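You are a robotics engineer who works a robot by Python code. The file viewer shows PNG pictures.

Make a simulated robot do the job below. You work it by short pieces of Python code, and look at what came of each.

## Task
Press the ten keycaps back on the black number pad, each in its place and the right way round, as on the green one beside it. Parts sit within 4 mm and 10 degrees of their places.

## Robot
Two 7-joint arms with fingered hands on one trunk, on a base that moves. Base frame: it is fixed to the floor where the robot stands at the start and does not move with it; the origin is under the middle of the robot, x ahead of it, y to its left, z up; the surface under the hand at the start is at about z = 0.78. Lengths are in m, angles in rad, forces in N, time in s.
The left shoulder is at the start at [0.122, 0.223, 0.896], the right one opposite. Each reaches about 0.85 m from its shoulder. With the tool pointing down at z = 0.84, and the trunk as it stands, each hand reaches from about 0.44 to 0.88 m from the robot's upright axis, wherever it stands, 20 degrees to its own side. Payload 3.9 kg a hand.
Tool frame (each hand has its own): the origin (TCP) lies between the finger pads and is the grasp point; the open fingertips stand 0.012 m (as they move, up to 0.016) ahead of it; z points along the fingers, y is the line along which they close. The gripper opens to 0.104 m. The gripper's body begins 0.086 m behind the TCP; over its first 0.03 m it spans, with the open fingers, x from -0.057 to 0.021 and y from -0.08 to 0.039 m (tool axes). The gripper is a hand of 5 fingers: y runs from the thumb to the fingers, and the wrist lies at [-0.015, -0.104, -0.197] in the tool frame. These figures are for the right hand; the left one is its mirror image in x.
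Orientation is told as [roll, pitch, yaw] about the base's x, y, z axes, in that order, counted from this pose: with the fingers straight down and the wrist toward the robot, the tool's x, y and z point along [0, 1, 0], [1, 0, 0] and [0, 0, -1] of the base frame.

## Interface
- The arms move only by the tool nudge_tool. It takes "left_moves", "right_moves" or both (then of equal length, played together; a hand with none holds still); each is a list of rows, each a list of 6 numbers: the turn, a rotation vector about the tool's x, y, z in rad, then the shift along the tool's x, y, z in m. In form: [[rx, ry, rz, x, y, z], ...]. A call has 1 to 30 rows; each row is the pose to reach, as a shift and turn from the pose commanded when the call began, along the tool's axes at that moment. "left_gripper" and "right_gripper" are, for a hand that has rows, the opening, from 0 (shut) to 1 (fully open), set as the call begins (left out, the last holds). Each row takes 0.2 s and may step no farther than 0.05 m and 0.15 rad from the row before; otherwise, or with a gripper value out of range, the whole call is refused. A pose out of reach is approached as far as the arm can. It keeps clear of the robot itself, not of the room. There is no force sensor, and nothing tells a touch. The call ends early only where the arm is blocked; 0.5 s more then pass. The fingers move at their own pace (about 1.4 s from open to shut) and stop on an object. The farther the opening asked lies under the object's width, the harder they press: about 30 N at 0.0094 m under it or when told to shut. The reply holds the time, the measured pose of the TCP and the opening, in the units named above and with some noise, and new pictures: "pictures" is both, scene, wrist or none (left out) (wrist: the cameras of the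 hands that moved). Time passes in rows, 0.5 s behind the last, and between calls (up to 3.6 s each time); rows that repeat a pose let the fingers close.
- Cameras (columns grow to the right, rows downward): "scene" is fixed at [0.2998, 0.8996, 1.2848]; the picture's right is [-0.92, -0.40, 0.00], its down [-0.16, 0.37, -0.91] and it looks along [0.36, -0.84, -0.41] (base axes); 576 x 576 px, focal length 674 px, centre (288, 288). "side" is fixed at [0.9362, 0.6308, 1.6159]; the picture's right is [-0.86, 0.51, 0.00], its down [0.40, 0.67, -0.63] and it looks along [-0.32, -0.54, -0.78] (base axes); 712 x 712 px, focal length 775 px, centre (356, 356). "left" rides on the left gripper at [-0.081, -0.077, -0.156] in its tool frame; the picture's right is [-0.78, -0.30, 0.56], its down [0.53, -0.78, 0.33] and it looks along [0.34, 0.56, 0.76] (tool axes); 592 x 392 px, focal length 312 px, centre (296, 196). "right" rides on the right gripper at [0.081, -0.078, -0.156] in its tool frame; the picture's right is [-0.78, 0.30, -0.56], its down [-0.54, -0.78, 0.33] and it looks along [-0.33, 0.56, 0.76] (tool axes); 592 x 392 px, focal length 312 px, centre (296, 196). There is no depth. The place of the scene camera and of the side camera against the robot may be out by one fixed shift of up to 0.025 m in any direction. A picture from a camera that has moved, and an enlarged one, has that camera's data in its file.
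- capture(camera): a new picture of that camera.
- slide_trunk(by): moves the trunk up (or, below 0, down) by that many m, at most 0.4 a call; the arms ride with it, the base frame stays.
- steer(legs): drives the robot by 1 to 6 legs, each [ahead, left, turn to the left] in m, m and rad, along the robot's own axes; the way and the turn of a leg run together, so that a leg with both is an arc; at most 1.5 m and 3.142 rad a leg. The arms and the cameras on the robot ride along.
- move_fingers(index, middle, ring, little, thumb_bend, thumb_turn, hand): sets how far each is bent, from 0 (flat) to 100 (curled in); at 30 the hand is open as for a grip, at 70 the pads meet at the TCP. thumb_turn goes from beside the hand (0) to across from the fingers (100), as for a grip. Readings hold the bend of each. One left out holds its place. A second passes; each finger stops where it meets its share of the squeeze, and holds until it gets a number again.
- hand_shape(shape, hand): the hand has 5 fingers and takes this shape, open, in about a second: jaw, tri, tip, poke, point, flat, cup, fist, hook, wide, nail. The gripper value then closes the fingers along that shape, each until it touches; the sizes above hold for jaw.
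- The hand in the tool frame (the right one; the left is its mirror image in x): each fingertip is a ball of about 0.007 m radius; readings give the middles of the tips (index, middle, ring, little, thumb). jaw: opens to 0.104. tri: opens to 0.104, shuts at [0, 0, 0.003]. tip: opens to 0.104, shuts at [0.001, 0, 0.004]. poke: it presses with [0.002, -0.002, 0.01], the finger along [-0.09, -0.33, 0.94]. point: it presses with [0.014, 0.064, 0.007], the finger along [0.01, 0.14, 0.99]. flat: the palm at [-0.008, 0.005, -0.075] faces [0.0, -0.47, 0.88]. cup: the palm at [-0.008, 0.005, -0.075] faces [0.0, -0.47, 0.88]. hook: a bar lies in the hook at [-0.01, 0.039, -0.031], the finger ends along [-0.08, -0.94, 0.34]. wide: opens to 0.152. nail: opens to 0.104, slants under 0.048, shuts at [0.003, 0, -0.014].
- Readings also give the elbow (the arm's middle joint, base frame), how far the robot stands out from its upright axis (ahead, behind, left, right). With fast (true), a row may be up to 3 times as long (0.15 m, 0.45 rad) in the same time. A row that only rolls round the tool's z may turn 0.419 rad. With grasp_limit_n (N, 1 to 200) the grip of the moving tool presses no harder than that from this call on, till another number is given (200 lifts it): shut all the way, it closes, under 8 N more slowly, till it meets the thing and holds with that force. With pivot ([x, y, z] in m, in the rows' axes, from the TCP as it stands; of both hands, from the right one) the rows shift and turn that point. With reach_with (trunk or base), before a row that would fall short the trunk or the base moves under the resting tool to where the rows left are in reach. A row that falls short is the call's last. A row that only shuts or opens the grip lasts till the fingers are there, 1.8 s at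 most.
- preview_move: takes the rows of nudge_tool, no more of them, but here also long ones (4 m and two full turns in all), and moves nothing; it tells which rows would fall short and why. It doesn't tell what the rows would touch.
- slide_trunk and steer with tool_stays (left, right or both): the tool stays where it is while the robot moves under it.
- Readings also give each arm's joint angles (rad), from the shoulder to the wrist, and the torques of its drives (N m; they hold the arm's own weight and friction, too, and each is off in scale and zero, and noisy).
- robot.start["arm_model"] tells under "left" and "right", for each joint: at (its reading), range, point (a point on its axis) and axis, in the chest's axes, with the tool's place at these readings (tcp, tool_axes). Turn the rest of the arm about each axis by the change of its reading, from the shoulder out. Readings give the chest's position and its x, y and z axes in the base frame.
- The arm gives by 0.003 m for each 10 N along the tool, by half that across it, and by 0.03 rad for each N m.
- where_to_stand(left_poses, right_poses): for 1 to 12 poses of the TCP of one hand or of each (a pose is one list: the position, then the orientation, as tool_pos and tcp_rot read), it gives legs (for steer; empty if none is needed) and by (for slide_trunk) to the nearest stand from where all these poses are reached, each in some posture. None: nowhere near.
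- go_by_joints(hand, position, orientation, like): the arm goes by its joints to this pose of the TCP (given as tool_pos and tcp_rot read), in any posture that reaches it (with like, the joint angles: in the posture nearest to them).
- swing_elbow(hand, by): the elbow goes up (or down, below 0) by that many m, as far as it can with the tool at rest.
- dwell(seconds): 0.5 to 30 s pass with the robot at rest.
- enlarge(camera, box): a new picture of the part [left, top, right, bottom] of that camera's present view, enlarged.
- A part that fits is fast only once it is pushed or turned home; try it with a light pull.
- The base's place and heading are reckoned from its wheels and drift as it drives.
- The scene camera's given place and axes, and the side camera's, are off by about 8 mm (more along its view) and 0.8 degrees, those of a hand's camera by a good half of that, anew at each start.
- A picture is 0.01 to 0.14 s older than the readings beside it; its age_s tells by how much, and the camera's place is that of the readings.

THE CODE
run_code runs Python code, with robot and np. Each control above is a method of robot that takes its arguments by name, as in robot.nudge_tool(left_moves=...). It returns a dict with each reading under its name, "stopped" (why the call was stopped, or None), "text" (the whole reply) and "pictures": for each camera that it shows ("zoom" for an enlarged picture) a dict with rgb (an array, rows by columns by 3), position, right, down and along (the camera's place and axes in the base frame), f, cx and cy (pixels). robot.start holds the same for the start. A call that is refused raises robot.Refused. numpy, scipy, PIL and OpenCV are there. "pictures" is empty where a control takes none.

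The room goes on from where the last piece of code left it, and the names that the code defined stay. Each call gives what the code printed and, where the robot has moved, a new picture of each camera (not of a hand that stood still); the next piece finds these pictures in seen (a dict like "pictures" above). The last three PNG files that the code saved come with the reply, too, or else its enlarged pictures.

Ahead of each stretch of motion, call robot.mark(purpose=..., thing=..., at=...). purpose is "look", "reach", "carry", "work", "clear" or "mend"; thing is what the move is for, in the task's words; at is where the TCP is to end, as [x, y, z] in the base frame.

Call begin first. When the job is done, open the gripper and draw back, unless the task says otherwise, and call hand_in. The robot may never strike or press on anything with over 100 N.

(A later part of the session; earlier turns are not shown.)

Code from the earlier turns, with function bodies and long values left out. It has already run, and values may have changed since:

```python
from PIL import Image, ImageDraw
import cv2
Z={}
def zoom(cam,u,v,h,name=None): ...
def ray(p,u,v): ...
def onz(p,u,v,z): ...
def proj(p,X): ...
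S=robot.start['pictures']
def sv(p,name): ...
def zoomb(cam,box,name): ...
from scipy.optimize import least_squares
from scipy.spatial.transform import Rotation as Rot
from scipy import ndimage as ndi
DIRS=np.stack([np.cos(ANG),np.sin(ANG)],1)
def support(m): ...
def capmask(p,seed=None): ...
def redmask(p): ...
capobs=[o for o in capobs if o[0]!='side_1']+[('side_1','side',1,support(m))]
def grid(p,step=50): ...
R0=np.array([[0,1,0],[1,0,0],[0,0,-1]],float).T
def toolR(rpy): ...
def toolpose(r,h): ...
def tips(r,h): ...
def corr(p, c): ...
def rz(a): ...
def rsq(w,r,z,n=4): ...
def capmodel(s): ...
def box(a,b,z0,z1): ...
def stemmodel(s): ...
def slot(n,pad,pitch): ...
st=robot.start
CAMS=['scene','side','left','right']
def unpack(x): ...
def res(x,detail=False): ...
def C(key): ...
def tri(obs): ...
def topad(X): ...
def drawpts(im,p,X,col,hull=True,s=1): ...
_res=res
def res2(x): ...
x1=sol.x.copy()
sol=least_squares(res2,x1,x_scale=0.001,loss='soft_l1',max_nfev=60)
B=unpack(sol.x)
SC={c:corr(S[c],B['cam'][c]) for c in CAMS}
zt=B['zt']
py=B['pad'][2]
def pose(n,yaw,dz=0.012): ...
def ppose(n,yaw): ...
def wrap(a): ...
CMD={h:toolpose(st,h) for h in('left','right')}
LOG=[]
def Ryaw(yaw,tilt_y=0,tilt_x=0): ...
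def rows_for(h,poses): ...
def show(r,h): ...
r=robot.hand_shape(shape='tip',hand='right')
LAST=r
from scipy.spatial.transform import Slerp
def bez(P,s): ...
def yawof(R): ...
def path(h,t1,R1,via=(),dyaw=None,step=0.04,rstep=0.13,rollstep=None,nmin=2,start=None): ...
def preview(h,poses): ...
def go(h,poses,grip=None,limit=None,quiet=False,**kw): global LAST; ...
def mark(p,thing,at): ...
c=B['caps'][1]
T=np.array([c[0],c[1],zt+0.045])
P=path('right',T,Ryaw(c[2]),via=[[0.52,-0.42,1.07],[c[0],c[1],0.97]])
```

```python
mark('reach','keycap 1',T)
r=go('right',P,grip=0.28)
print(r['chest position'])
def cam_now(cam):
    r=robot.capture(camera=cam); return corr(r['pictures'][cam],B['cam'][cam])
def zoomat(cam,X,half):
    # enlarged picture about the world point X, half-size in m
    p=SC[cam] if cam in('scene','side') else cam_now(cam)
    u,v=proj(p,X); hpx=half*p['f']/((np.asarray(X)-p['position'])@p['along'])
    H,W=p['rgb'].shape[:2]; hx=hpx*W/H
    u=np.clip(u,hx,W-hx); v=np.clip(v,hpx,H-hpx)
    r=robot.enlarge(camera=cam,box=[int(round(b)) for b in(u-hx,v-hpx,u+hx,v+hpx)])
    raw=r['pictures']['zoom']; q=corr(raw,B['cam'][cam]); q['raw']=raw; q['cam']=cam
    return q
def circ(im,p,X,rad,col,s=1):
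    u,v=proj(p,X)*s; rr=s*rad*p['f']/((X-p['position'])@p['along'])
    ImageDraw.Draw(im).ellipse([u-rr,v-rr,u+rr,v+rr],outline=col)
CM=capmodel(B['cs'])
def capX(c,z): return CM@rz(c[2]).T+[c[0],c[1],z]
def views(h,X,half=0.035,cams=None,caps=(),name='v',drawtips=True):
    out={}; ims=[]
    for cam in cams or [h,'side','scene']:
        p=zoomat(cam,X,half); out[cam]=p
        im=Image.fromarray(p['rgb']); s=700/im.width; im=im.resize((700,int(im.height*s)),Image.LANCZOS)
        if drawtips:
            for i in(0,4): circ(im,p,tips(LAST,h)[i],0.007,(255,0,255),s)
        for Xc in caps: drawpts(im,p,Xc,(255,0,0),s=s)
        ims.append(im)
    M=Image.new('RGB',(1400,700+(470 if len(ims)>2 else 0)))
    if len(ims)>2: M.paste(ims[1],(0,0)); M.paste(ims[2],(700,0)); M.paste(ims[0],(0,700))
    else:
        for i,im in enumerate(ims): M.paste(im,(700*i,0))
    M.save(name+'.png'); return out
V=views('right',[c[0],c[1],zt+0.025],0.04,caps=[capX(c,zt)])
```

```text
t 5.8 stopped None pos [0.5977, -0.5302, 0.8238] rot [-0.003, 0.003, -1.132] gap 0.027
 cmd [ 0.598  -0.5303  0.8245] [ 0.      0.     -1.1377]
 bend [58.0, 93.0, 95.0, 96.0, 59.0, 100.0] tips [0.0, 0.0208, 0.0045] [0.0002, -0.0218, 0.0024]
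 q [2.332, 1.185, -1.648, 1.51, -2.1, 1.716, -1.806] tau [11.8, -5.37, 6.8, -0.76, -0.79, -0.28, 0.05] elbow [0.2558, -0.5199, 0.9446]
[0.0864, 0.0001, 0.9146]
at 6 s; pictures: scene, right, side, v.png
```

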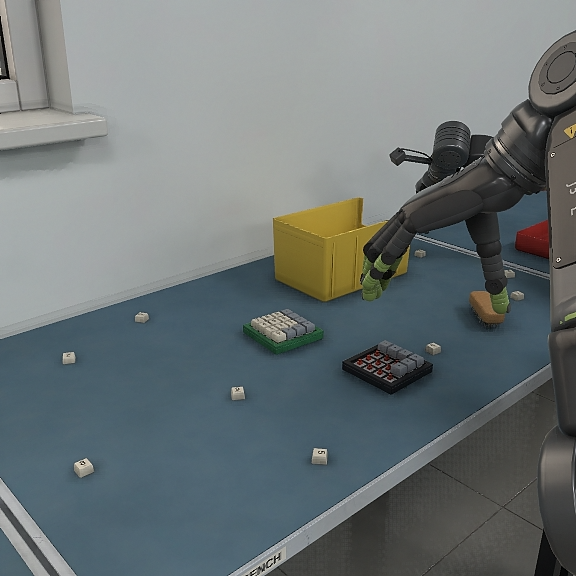

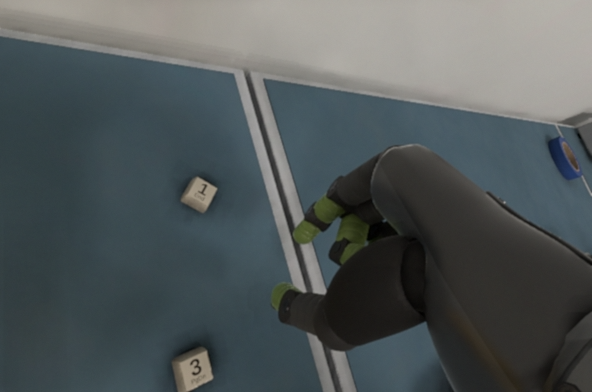

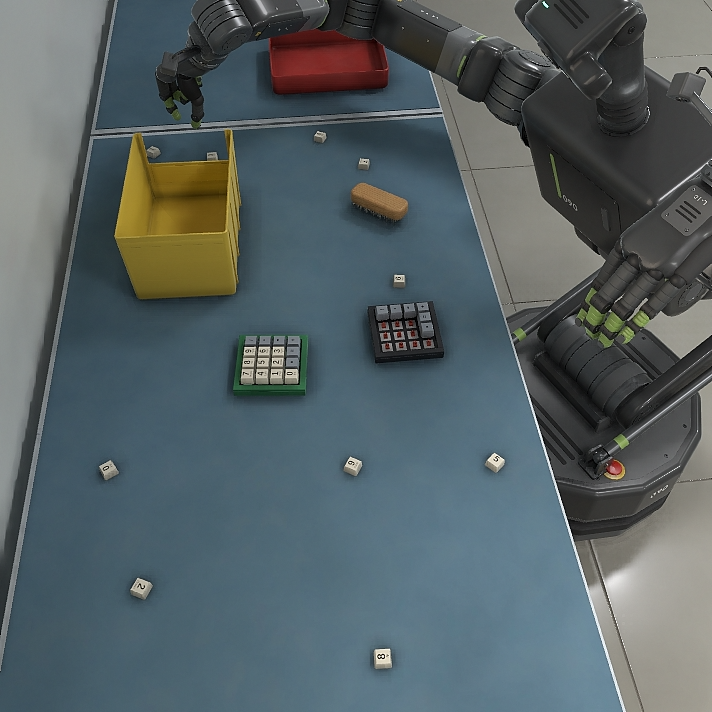

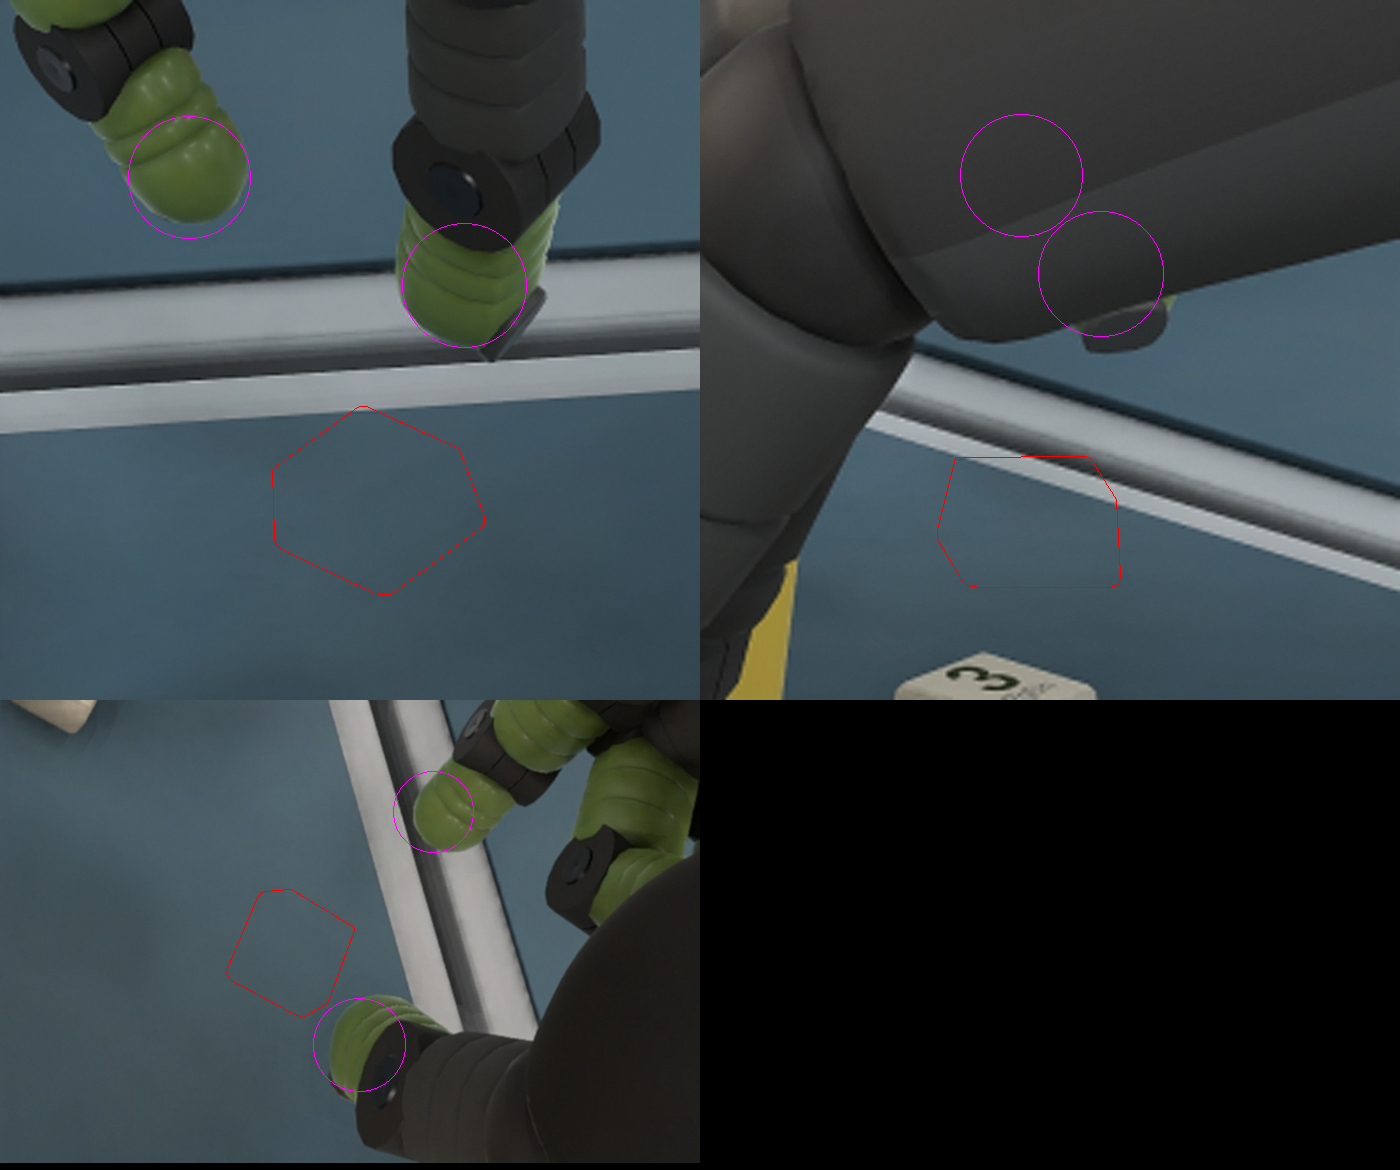

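```python
print(LOG[-1][2]['text'][:1500])
def fitcap(obs,c0,z=None):
    z=zt if z is None else z
    def f(c):
        o=[]
        for p,s in obs:
            X=capX(c,z); sc_=((X[0]-p['position'])@p['along'])/p['f']
            o.append(((proj(p,X)@DIRS.T).max(0)-s)*sc_*1000)
        return np.concatenate(o)
    s=least_squares(f,np.array(c0,float),x_scale=[.001,.001,.05],loss='soft_l1',f_scale=0.2)
    return s.x,np.sqrt((f(s.x)**2).mean())
def meascap(cam,c0,half=0.025,z=None):
    X=np.array([c0[0],c0[1],(zt if z is None else z)+0.006]); p=zoomat(cam,X,half)
    m=capmask(p,seed=proj(p,X)); c,e=fitcap([(p,support(m))],c0,z); return c,e,p,m
X=onz(SC['side'],153,152,zt+0.006); print(X)
for cam in('side','right'):
    c1,e,p,m=meascap(cam,[X[0],X[1],-1.1]); print(cam,c1,e); sv(p,'a_'+cam)
for n in (3,4,7,6,0,2,5,8,9):
    cam='right' if n==3 else 'side'
    cc,e,p,m=meascap(cam,B['caps'][n]); print(n,cam,(cc-B['caps'][n])*[1000,1000,57.3],round(e,2))
```

```text
time_s: 5.8
left_tool_pos: [0.4096, 0.2912, 1.024]
left_tcp_rot: [0.001, 0.002, 0.001]
left_finger_gap: 0.1037
left_shape: jaw
left_bend: [30.0, 30.0, 30.0, 30.0, 30.0, 97.0]
left_fingertips: [[-0.0059, 0.0577, 0.0034], [0.0112, 0.0591, 0.0042], [0.0278, 0.0599, 0.0005], [0.0427, 0.0568, -0.0191], [-0.0003, -0.0589, 0.0022]]
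left_joint angles: [2.679, 1.121, -1.131, 1.974, 1.801, -2.007, 0.913]
left_joint torques: [6.1, -5.2, 3.5, -3.08, -0.75, 0.42, 0.02]
left_elbow: [0.2377, 0.5097, 1.0067]
right_tool_pos: [0.5977, -0.5302, 0.8238]
right_tcp_rot: [-0.003, 0.003, -1.132]
right_finger_gap: 0.027
right_shape: tip
right_bend: [58.0, 93.0, 95.0, 96.0, 59.0, 100.0]
right_fingertips: [[0.0, 0.0208, 0.0045], [-0.0091, -0.004, -0.0474], [-0.0252, -0.0069, -0.0552], [-0.0359, -0.008, -0.0616], [0.0002, -0.0218, 0.0024]]
right_joint angles: [2.332, 1.185, -1.648, 1.51, -2.1, 1.716, -1.806]
right_joint torques: [11.8, -5.37, 6.8, -0.76, -0.79, -0.28, 0.05]
right_elbow: [0.2558, -0.5199, 0.9446]
right joints allow a turn about the tool's z of: [1.396, -1.047]
trunk travel left (down, up): [-0.05, 0.341]
robot x, y, heading: [-0.0028, -0.0026, 0.004]
stands out: [0.635, 0.457, 0.584, 0.581]
chest position: [0.0864, 0.0001, 0.9146]
chest axes: [[0.9177, 0.0002, -0.3973], [0.0, 1.0, 0.0005], [0.3973, -0.0004, 0.9177]]
[ 0.668  -0.5253  0.7855]
side [ 0.6663 -0.5287 -0.923 ] 9.470824312979547
right [ 0.6658 -0.5267 -1.105 ] 0.157134290605625
3 right [-2.0677 -0.8491 -1.4679] 0.12
4 side [-0.0186 -0.0209  0.0409] 0.07
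7 side [-0.0838 -0.0761 -0.2183] 0.06
6 side [-0.0073  0.0005  0.2154] 0.05
0 side [0.0242 0.     0.1992] 0.03
2 side [-0.0027  0.0073  0.1239] 0.07
5 side [ 0.0076 -0.0022  0.0738] 0.07
8 side [-0.0062 -0.0126 -0.4248] 0.06
9 side [-0.0032 -0.0004  0.0311] 0.08
at 6 s; pictures: a_side.png, a_right.png
```

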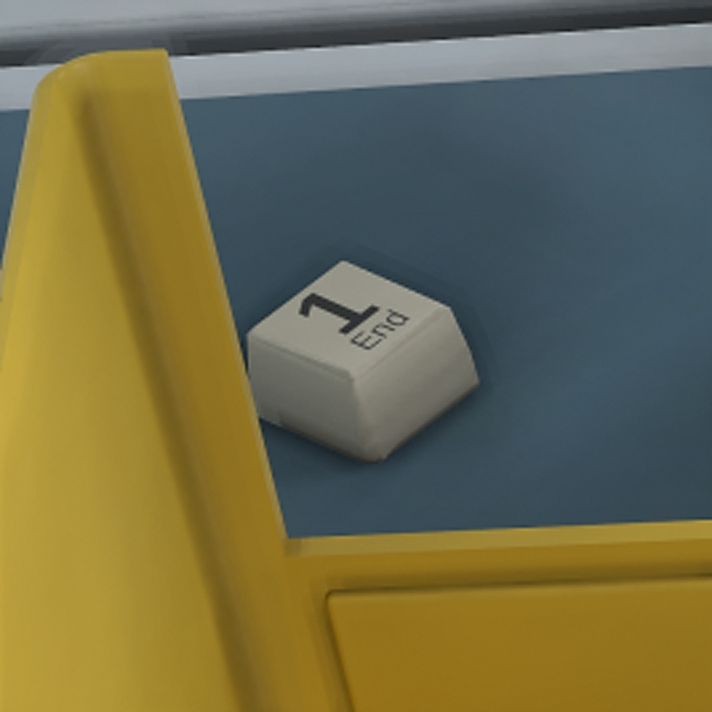

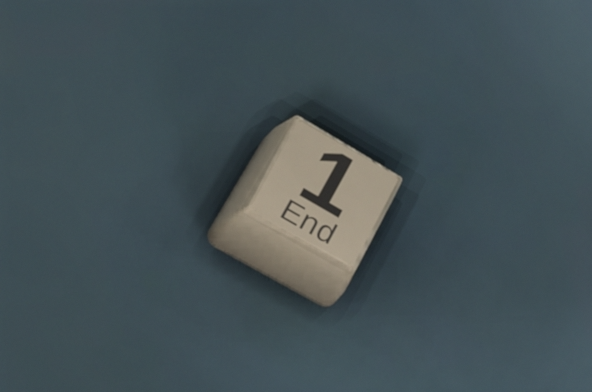

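```python
def addcap(key,p,m,n,keep=None):
    Z[key]=p['raw']; capobs.append((key,p['cam'],n,support(m)))
capobs[:]=[o for o in capobs if o[2]!=1]
X=np.array([0.667,-0.526,zt+0.006])
p=zoomat('side',X,0.025); im=cv2.GaussianBlur(p['rgb'].astype(np.float32),(0,0),1.0); f=(im[...,0]-im[...,2])/(im.sum(-1)+1)*3
m=(f>-0.03)&(f<0.45)&(im.sum(-1)>110); m=ndi.binary_opening(ndi.binary_fill_holes(m),iterations=5); lab,n=ndi.label(m); m=lab==lab[380,370]
print(fitcap([(p,support(m))],[0.667,-0.526,-1.1])); addcap('side_1n',p,m,1)
c1,e,p,m=meascap('right',[0.666,-0.526,-1.1]); addcap('right_1n',p,m,1)
c1,e,p,m=meascap('right',B['caps'][3]); addcap('right_3n',p,m,3)
x1=sol.x.copy(); x1[43+3:43+6]=[0.667,-0.526,-1.1]
sol=least_squares(res2,x1,x_scale=0.001,loss='soft_l1',max_nfev=60); B=unpack(sol.x); zt=B['zt']; SC={c:corr(S[c],B['cam'][c]) for c in CAMS}
for k,v in B.items(): print(k,v)
print({k:np.round(v,2).tolist() for k,v in res(sol.x,True).items() if 'black' not in k})
a=zoomb('right',[255,205,375,335],'tmp'); b=zoomb('side',[160,90,210,140],'tmp2')
M=Image.new('RGB',(1400,720)); M.paste(grid(a),(0,0)); M.paste(grid(b),(650,0)); M.save('v.png')
```

```text
(array([ 0.6677, -0.5262, -1.1023]), np.float64(0.1079682291731333))
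cam {'scene': array([ 0.011 ,  0.0024, -0.0034, -0.0062, -0.0036,  0.0063]), 'side': array([ 0.0009, -0.    ,  0.0013, -0.0037, -0.0065,  0.0147]), 'left': array([-0.0033, -0.001 , -0.0055, -0.0007,  0.0034, -0.0011]), 'right': array([ 0.0032,  0.0048,  0.0046, -0.0026, -0.0033,  0.0015])}
zt 0.779995253879588
cs [0.0182 0.0157 0.0099 0.0017 0.0007 0.0008 0.0001]
ss [0.0051 0.0064 0.0029 0.0037 0.0006 0.0076]
pad [ 0.5153  0.0442 -0.4275]
pitch 0.019058023597655346
zs 0.7925762121461281
caps {0: array([0.9453, 0.0439, 0.0752]), 1: array([ 0.6658, -0.5257, -1.1052]), 2: array([0.9647, 0.2061, 2.236 ]), 3: array([ 0.5842, -0.4595, -0.4116]), 4: array([ 0.396 , -0.4164, -0.9121]), 5: array([ 0.5328,  0.2759, -2.8588]), 6: array([ 0.4667, -0.0458, -0.5807]), 7: array([ 0.3689, -0.3109,  2.4485]), 8: array([ 0.7756,  0.4055, -0.4859]), 9: array([ 0.6858,  0.1913, -0.995 ])}
shift [ 0.0031 -0.0057  0.001 ]
{'side_4': 0.06, 'side_7': 0.06, 'side_6': 0.05, 'side_0': 0.04, 'side_9': 0.07, 'side_5': 0.06, 'side_2': 0.07, 'side_8': 0.06, 'scene_3': 0.11, 'scene_7': 0.11, 'scene_6': 0.08, 'scene_0': 0.09, 'scene_9': 0.07, 'scene_5': 0.07, 'scene_2': 0.09, 'scene_8': 0.06, 'left_9': 0.07, 'left_5': 0.05, 'left_2': 0.08, 'left_8': 0.09, 'right_6': 0.11, 'right_9': 0.08, 'right_0': 0.08, 'side_1n': 0.11, 'right_1n': 0.12, 'right_3n': 0.11, 'scene_lt4': [0.18, 0.65], 'scene_rf0': [-0.05, -0.44], 'side_rf0': [-1.4, -0.75], 'side_rf4': [-1.25, 0.3], 'scene_lf2': [-0.11, 1.31], 'right_fing0': [0.04, -0.12], 'right_fing1': [0.48, -0.55], 'right_fing2': [0.55, -0.11], 'right_thumb4': [0.55, -2.41], 'left_fing0': [0.07, 1.23], 'left_fing1': [-0.32, 0.43], 'left_thumb4': [0.94, 0.11], 'side_lf2': [0.09, 0.08]}
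at 6 s; pictures: v.png
```

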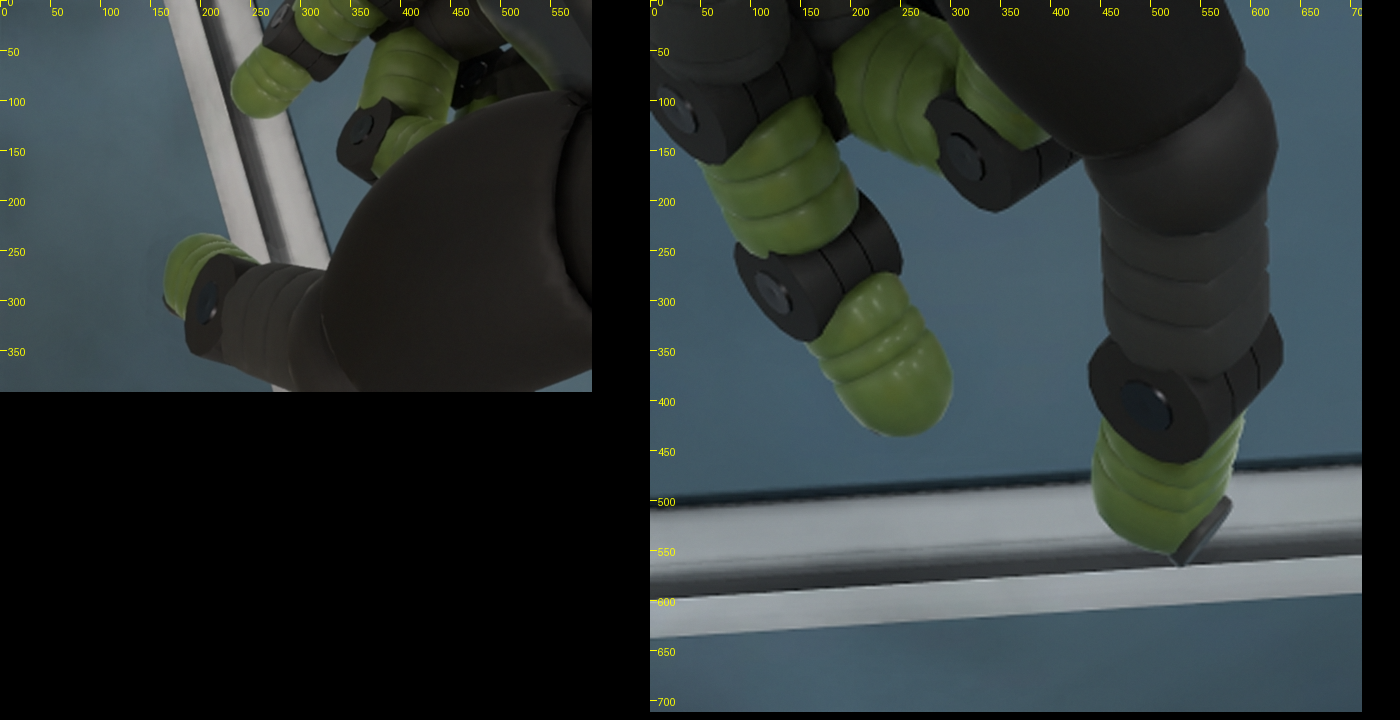

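```python
def recorr(p):
    q=corr(p['raw'],B['cam'][p['cam']]); q['raw']=p['raw']; q['cam']=p['cam']; return q
t,R=toolpose(LAST,'right')
ps,pc,pr=recorr(V['side']),recorr(V['scene']),recorr(V['right'])
def tool_on_x(p,uv,x=0):
    o,d=ray(p,*uv); o=R.T@(o-t); d=R.T@d; return (o+d*(x-o[0])/d[0])*1000
X,e=tri([(ps,np.array([492,360])*712/700),(pc,np.array([392,351])*576/700)]); print('nail corner',R.T@(X-t)*1000,e)
X,e=tri([(ps,np.array([188,165])*712/700),(pr,np.array([449,117])*592/700)]); print('index ball',R.T@(X-t)*1000,e)
X,e=tri([(ps,np.array([466,279])*712/700),(pr,np.array([380,342])*592/700)]); print('thumb ball',R.T@(X-t)*1000,e)
print(np.array(LAST['right_fingertips'])*1000)
```

```text
nail corner [ -0.1725 -26.3397   9.8773] [[0.1, -0.3], [-0.2, 0.2]]
index ball [-2.0904 19.9984  2.9378] [[-0.3, 0.1], [0.1, 0.1]]
thumb ball [ -3.5412 -20.3972   3.6329] [[-2.7, 1.5], [1.2, 1.5]]
[[  0.   20.8   4.5]
 [ -9.1  -4.  -47.4]
 [-25.2  -6.9 -55.2]
 [-35.9  -8.  -61.6]
 [  0.2 -21.8   2.4]]
at 6 s; pictures: none, as the robot has not moved
```

```python
TILT=np.radians(8)
def grasp_pose(c,yaw,tilt=TILT,dz=0.0147,dy=0.0012,dx=0.0):
    return np.array([c[0],c[1],zt+dz])+rz(yaw)@np.array([dy,dx,0]),Ryaw(yaw,0,tilt)
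c=B['caps'][1]; T,Rg=grasp_pose(c,c[2],dx=0.0005)
P=path('right',T,Rg,via=[T+[0,0,0.035],T+[0,0,0.028]],step=0.02)
print(np.array([p[0] for p in P])); print(preview('right',P))
mark('reach','keycap 1',T)
r=go('right',P)
V=views('right',[c[0],c[1],zt+0.012],0.028,caps=[capX(c,zt)])
```

```text
[[ 0.603  -0.53    0.8249]
 [ 0.6175 -0.5292  0.8257]
 [ 0.6348 -0.5283  0.826 ]
 [ 0.6521 -0.5274  0.8243]
 [ 0.6651 -0.5267  0.8141]
 [ 0.6668 -0.5266  0.7997]
 [ 0.6668 -0.5266  0.7947]]
every row is in reach
right fingertips at the last pose, as now bent (base frame): [[0.675, -0.545, 0.789], [0.659, -0.533, 0.842], [0.644, -0.538, 0.851], [0.634, -0.543, 0.858], [0.656, -0.507, 0.795]]
t 7.5 stopped None pos [0.6653, -0.5265, 0.7961] rot [-0.001, 0.14, -1.106] gap 0.027
 cmd [ 0.6668 -0.5266  0.7947] [ 0.      0.1396 -1.1052]
 bend [58.0, 93.0, 95.0, 96.0, 59.0, 100.0] tips [0.0, 0.0208, 0.0045] [0.0002, -0.0218, 0.0024]
 q [2.222, 0.962, -1.62, 1.082, -1.995, 1.583, -1.965] tau [13.6, -3.4, 5.6, 0.1, -0.57, -0.39, 0.11] elbow [0.3211, -0.4787, 0.9468]
at 8 s; pictures: scene, right, side, v.png
```

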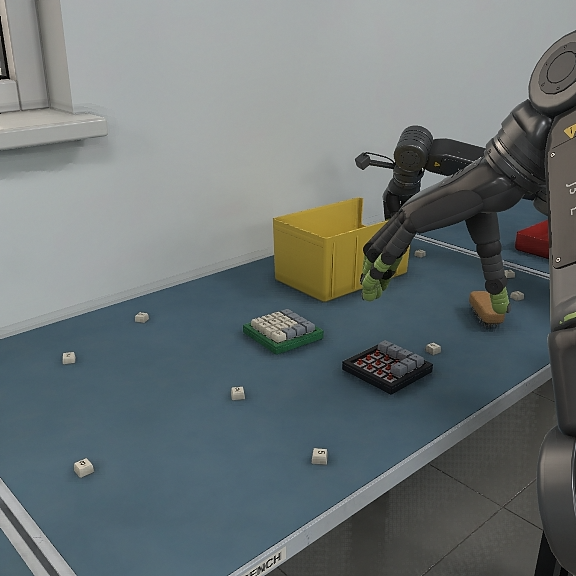

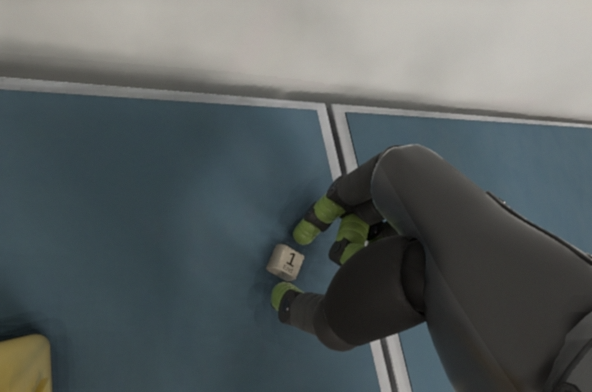

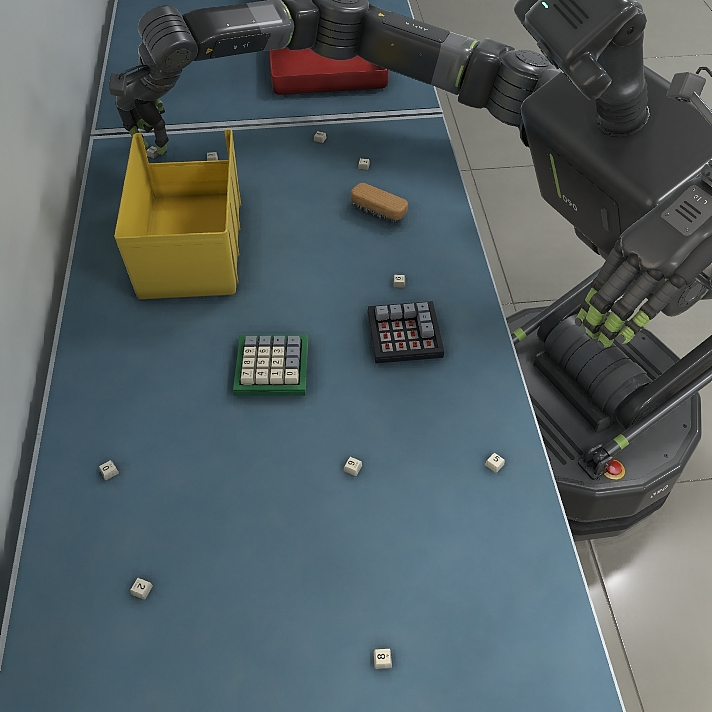

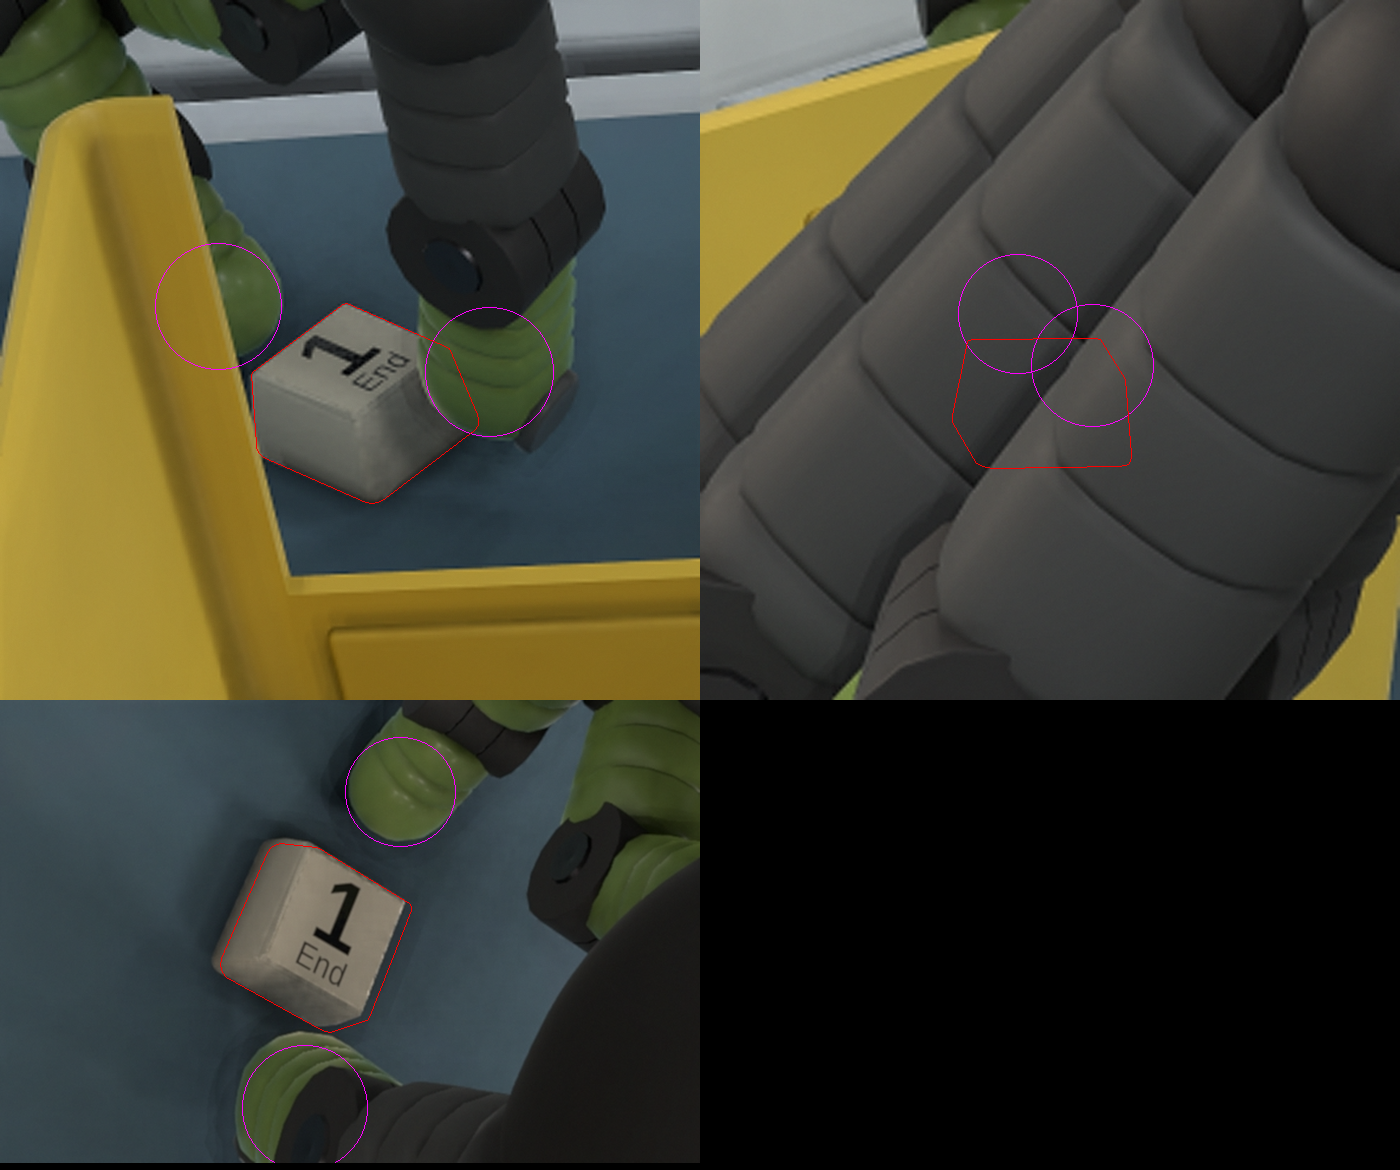

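```python
r=robot.capture(camera='right'); print(r.keys(), r['text'])
for i in range(6):
    p=robot.capture(camera='right')['pictures']['right']; print(p['position'],p['along'],p['right'],p['age_s'])
for h in('left','right'):
    t,R=toolpose(st,h); p=S[h]
    print(h,R.T@(p['position']-t),R.T@p['right'],R.T@p['down'],R.T@p['along'])
t,R=toolpose(LAST,'right'); p=V['right']['raw']; print(p['position'],R.T@(p['position']-t),R.T@p['right'],R.T@p['down'],R.T@p['along'])
```

```text
dict_keys(['stopped', 'text', 'taken', 'pictures']) taken
[ 0.7143 -0.4407  0.9621] [-0.099  -0.5473 -0.8312] [-0.5283 -0.6789  0.51  ] 0.05
[ 0.7143 -0.4407  0.9621] [-0.099  -0.5473 -0.8312] [-0.5283 -0.6789  0.51  ] 0.05
[ 0.7143 -0.4407  0.9621] [-0.099  -0.5473 -0.8312] [-0.5283 -0.6789  0.51  ] 0.05
[ 0.7143 -0.4407  0.9621] [-0.099  -0.5473 -0.8312] [-0.5283 -0.6789  0.51  ] 0.05
[ 0.7143 -0.4407  0.9621] [-0.099  -0.5473 -0.8312] [-0.5283 -0.6789  0.51  ] 0.05
[ 0.7143 -0.4407  0.9621] [-0.099  -0.5473 -0.8312] [-0.5283 -0.6789  0.51  ] 0.05
left [-0.0812 -0.0796 -0.1562] [-0.7751 -0.297   0.5577] [ 0.5364 -0.7757  0.3326] [0.3338 0.557  0.7606]
right [ 0.0825 -0.0782 -0.1563] [-0.7764  0.2974 -0.5558] [-0.5351 -0.7768  0.3318] [-0.3331  0.5551  0.7623]
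[ 0.7143 -0.4407  0.9621] [ 0.0821 -0.0774 -0.1568] [-0.7771  0.2953 -0.5559] [-0.5341 -0.7766  0.334 ] [-0.3331  0.5565  0.7613]
at 8 s; pictures: none, as the robot has not moved
```

```python
def camA(p):
    A=np.stack([p['right'],p['down'],p['along']],1); U,_,Vt=np.linalg.svd(A); return U@Vt
MS={'left':[],'right':[]}
def addmount(r,h,p):
    t,R=toolpose(r,h); MS[h].append((R.T@(p['position']-t),R.T@camA(p)))
addmount(st,'left',S['left']); addmount(st,'right',S['right']); addmount(LOG[0][2],'right',Z['right_1n']); addmount(LOG[1][2],'right',V['right']['raw'])
print([m[0] for m in MS['right']],[Rot.from_matrix(m[1]@MS['right'][0][1].T).as_rotvec() for m in MS['right']])
def mount(h): return np.mean([m[0] for m in MS[h]],0),Rot.from_matrix([m[1] for m in MS[h]]).mean().as_matrix()
def tool_from_cam(h,raw=None):
    raw=robot.capture(camera=h)['pictures'][h] if raw is None else raw
    mt,mR=mount(h); R=camA(raw)@mR.T; return raw['position']-R@mt,R
t,R=tool_from_cam('right'); print(t,Rot.from_matrix(R@R0.T).as_euler('xyz'))
cc,e,p,m=meascap('right',B['caps'][1]); print(cc,e,rz(-cc[2])@(np.r_[cc[:2],zt]-t)*1000)
```

```text
[array([ 0.0825, -0.0782, -0.1563]), array([ 0.0797, -0.0782, -0.1587]), array([ 0.0821, -0.0774, -0.1568])] [array([0., 0., 0.]), array([-0.0025,  0.001 ,  0.0007]), array([-0.0023,  0.0008,  0.0011])]
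[ 0.6661 -0.5267  0.7956] [-0.0009  0.1393 -1.1065]
[ 0.6669 -0.5253 -1.1038] 0.09851374619841417 [ -0.947    1.3124 -15.5993]
at 8 s; pictures: 151_zoom.png
```

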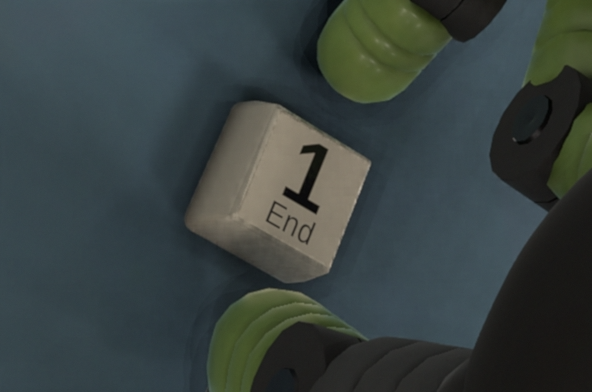

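```python
print(ps['raw']['position'],pr['raw']['position'],Z['right_1n']['position'])
hub=None
for nm,pside,uv,phand,uvh,rd in(('hover',ps,(456,188),pr,(388,390),LOG[0][2]),('grasp',V['side'],(453,267),V['right'],(310,440),LOG[1][2])):
    X,e=tri([(pside,np.array(uv)*712/700),(phand,np.array(uvh)*592/700)])
    t,R=toolpose(rd,'right'); t2,R2=tool_from_cam('right',phand['raw'])
    print(nm,e,R.T@(X-t)*1000,R2.T@(X-t2)*1000)
    if hub is None: hub=R.T@(X-t); hub2=R2.T@(X-t2)
    else:
        sc_=((X-pside['position'])@pside['along'])/pside['f']*1000
        print('pred by reading',(proj(pside,t+R@hub)-np.array(uv)*712/700)*sc_,'by cam',(proj(pside,t2+R2@hub2)-np.array(uv)*712/700)*sc_)
AM=st['arm_model']
def fk(h,q,chest,axes,full=False):
    m=AM[h]; Rr=np.eye(3); tt=np.zeros(3); J=[]
    for i in range(7):
        a=np.array(m['axis'][i]); a=a/np.linalg.norm(a); p=np.array(m['point'][i]); J.append((Rr@p+tt,Rr@a))
        Q=Rot.from_rotvec(a*(q[i]-m['at'][i])).as_matrix(); tt=tt+Rr@(p-Q@p); Rr=Rr@Q
    A=np.array(axes).T
    out=np.array(chest)+A@(Rr@np.array(m['tcp'])+tt),A@Rr@np.array(m['tool_axes']).T
    if full: return out+([(np.array(chest)+A@p,A@a) for p,a in J],)
    return out
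for rd in (st,LOG[0][2],LOG[1][2]):
    print(fk('right',rd['right_joint angles'],rd['chest position'],rd['chest axes'])[0],rd['right_tool_pos'],rd['chest position'])
print(tool_from_cam('right',pr['raw'])[0])
```

```text
[0.9362 0.6308 1.6159] [ 0.6373 -0.4258  0.9825] [ 0.6373 -0.4258  0.9825]
hover [[2.9, -1.8], [-1.6, -1.8]] [  5.7243 -32.8915 -18.5934] [  7.3816 -32.7756 -17.1494]
grasp [[-5.9, 4.9], [5.0, 5.1]] [  8.1735 -31.0175 -16.876 ] [  7.4945 -31.6334 -17.3174]
pred by reading [ 1.8649 -1.86  ] by cam [0.331  0.8403]
[ 0.4685 -0.1411  1.0727] [0.4719, -0.1418, 1.0709] [0.0867, 0.0016, 0.9115]
[ 0.5942 -0.5303  0.8294] [0.5977, -0.5302, 0.8238] [0.0864, 0.0001, 0.9146]
[ 0.6632 -0.5264  0.7987] [0.6653, -0.5265, 0.7961] [0.0868, 0.0002, 0.9145]
[ 0.5962 -0.5308  0.8253]
at 8 s; pictures: none, as the robot has not moved
```

```python
MS['right']=[MS['right'][0],MS['right'][2]]
t0,Rg=CMD['right']; yaw=yawof(Rg)
T=t0+rz(yaw)@np.array([0,0.0014,-0.001])
r=go('right',[(T,Rg)])
print(tool_from_cam('right')[0])
r=go('right',[(T,Rg)],grip=0,limit=5)
print(tool_from_cam('right')[0])
V=views('right',[c[0],c[1],zt+0.012],0.028,caps=[capX(c,zt)],cams=['right','side'])
```

```text
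t 8.1 stopped None pos [0.6679, -0.5267, 0.7956] rot [0.001, 0.138, -1.108] gap 0.0311
 cmd [ 0.668  -0.526   0.7937] [ 0.      0.1396 -1.1052]
 bend [59.0, 93.0, 95.0, 96.0, 59.0, 100.0] tips [0.0002, 0.0211, 0.0034] [0.0002, -0.0218, 0.0024]
 q [2.218, 0.956, -1.62, 1.073, -1.995, 1.578, -1.965] tau [13.64, -3.88, 5.44, -0.06, -0.59, -0.42, 0.1] elbow [0.3208, -0.4803, 0.9455]
[ 0.6671 -0.5272  0.7941]
t 9.9 stopped None pos [0.6678, -0.5265, 0.7958] rot [0.001, 0.136, -1.106] gap 0.013
 cmd [ 0.668  -0.526   0.7937] [ 0.      0.1396 -1.1052]
 bend [66.0, 96.0, 98.0, 100.0, 65.0, 100.0] tips [0.001, 0.0118, 0.0036] [0.0007, -0.0143, 0.003]
 q [2.22, 0.956, -1.62, 1.075, -1.995, 1.58, -1.965] tau [14.19, -3.3, 5.49, -0.15, -0.55, -0.25, 0.06] elbow [0.3208, -0.4803, 0.9455]
[ 0.667  -0.5269  0.7942]
at 10 s; pictures: scene, right, side, v.png
```

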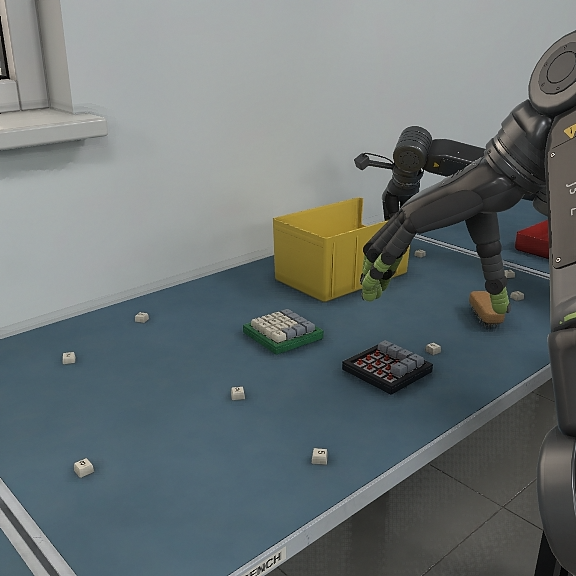

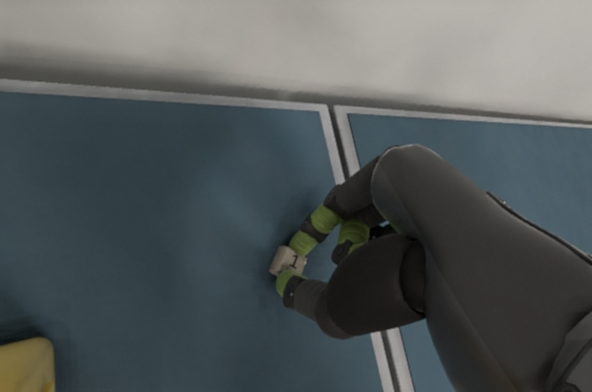

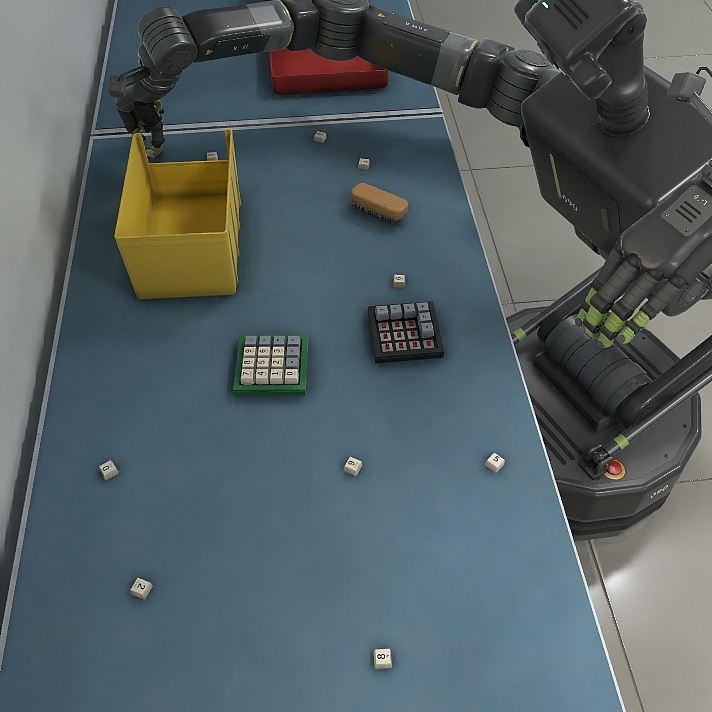

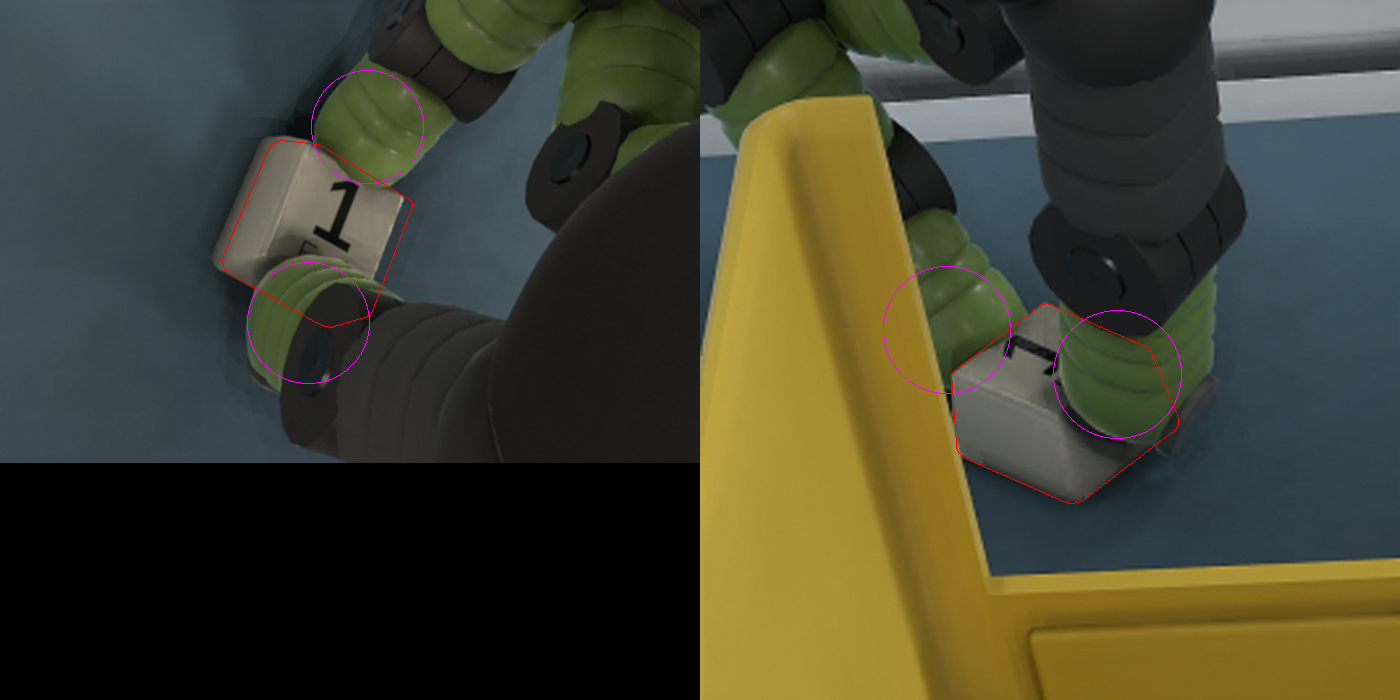

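```python
t0,Rg=CMD['right']
G1={'tool':tool_from_cam('right'),'pic':V['right']}
mark('carry','keycap 1',slot(1,B['pad'],B['pitch'])+[0,0,0.815])
r=go('right',[(t0+[0,0,0.003],Rg),(t0+[0,0,0.009],Rg),(t0+[0,0,0.015],Rg)])
print(tool_from_cam('right')[0])
V=views('right',[c[0],c[1],zt+0.022],0.028,caps=[capX(c,zt+0.015)],cams=['right','side'])
```

```text
t 10.9 stopped None pos [0.6677, -0.5261, 0.8107] rot [0.001, 0.136, -1.106] gap 0.0127
 cmd [ 0.668  -0.526   0.8087] [ 0.      0.1396 -1.1052]
 bend [66.0, 100.0, 100.0, 100.0, 65.0, 100.0] tips [0.001, 0.0118, 0.0036] [0.0007, -0.0143, 0.003]
 q [2.244, 0.946, -1.613, 1.054, -1.995, 1.602, -1.988] tau [14.63, -4.36, 5.45, -0.43, -0.7, -0.28, 0.09] elbow [0.3208, -0.4793, 0.9546]
[ 0.6657 -0.5269  0.8087]
at 11 s; pictures: scene, right, side, v.png
```

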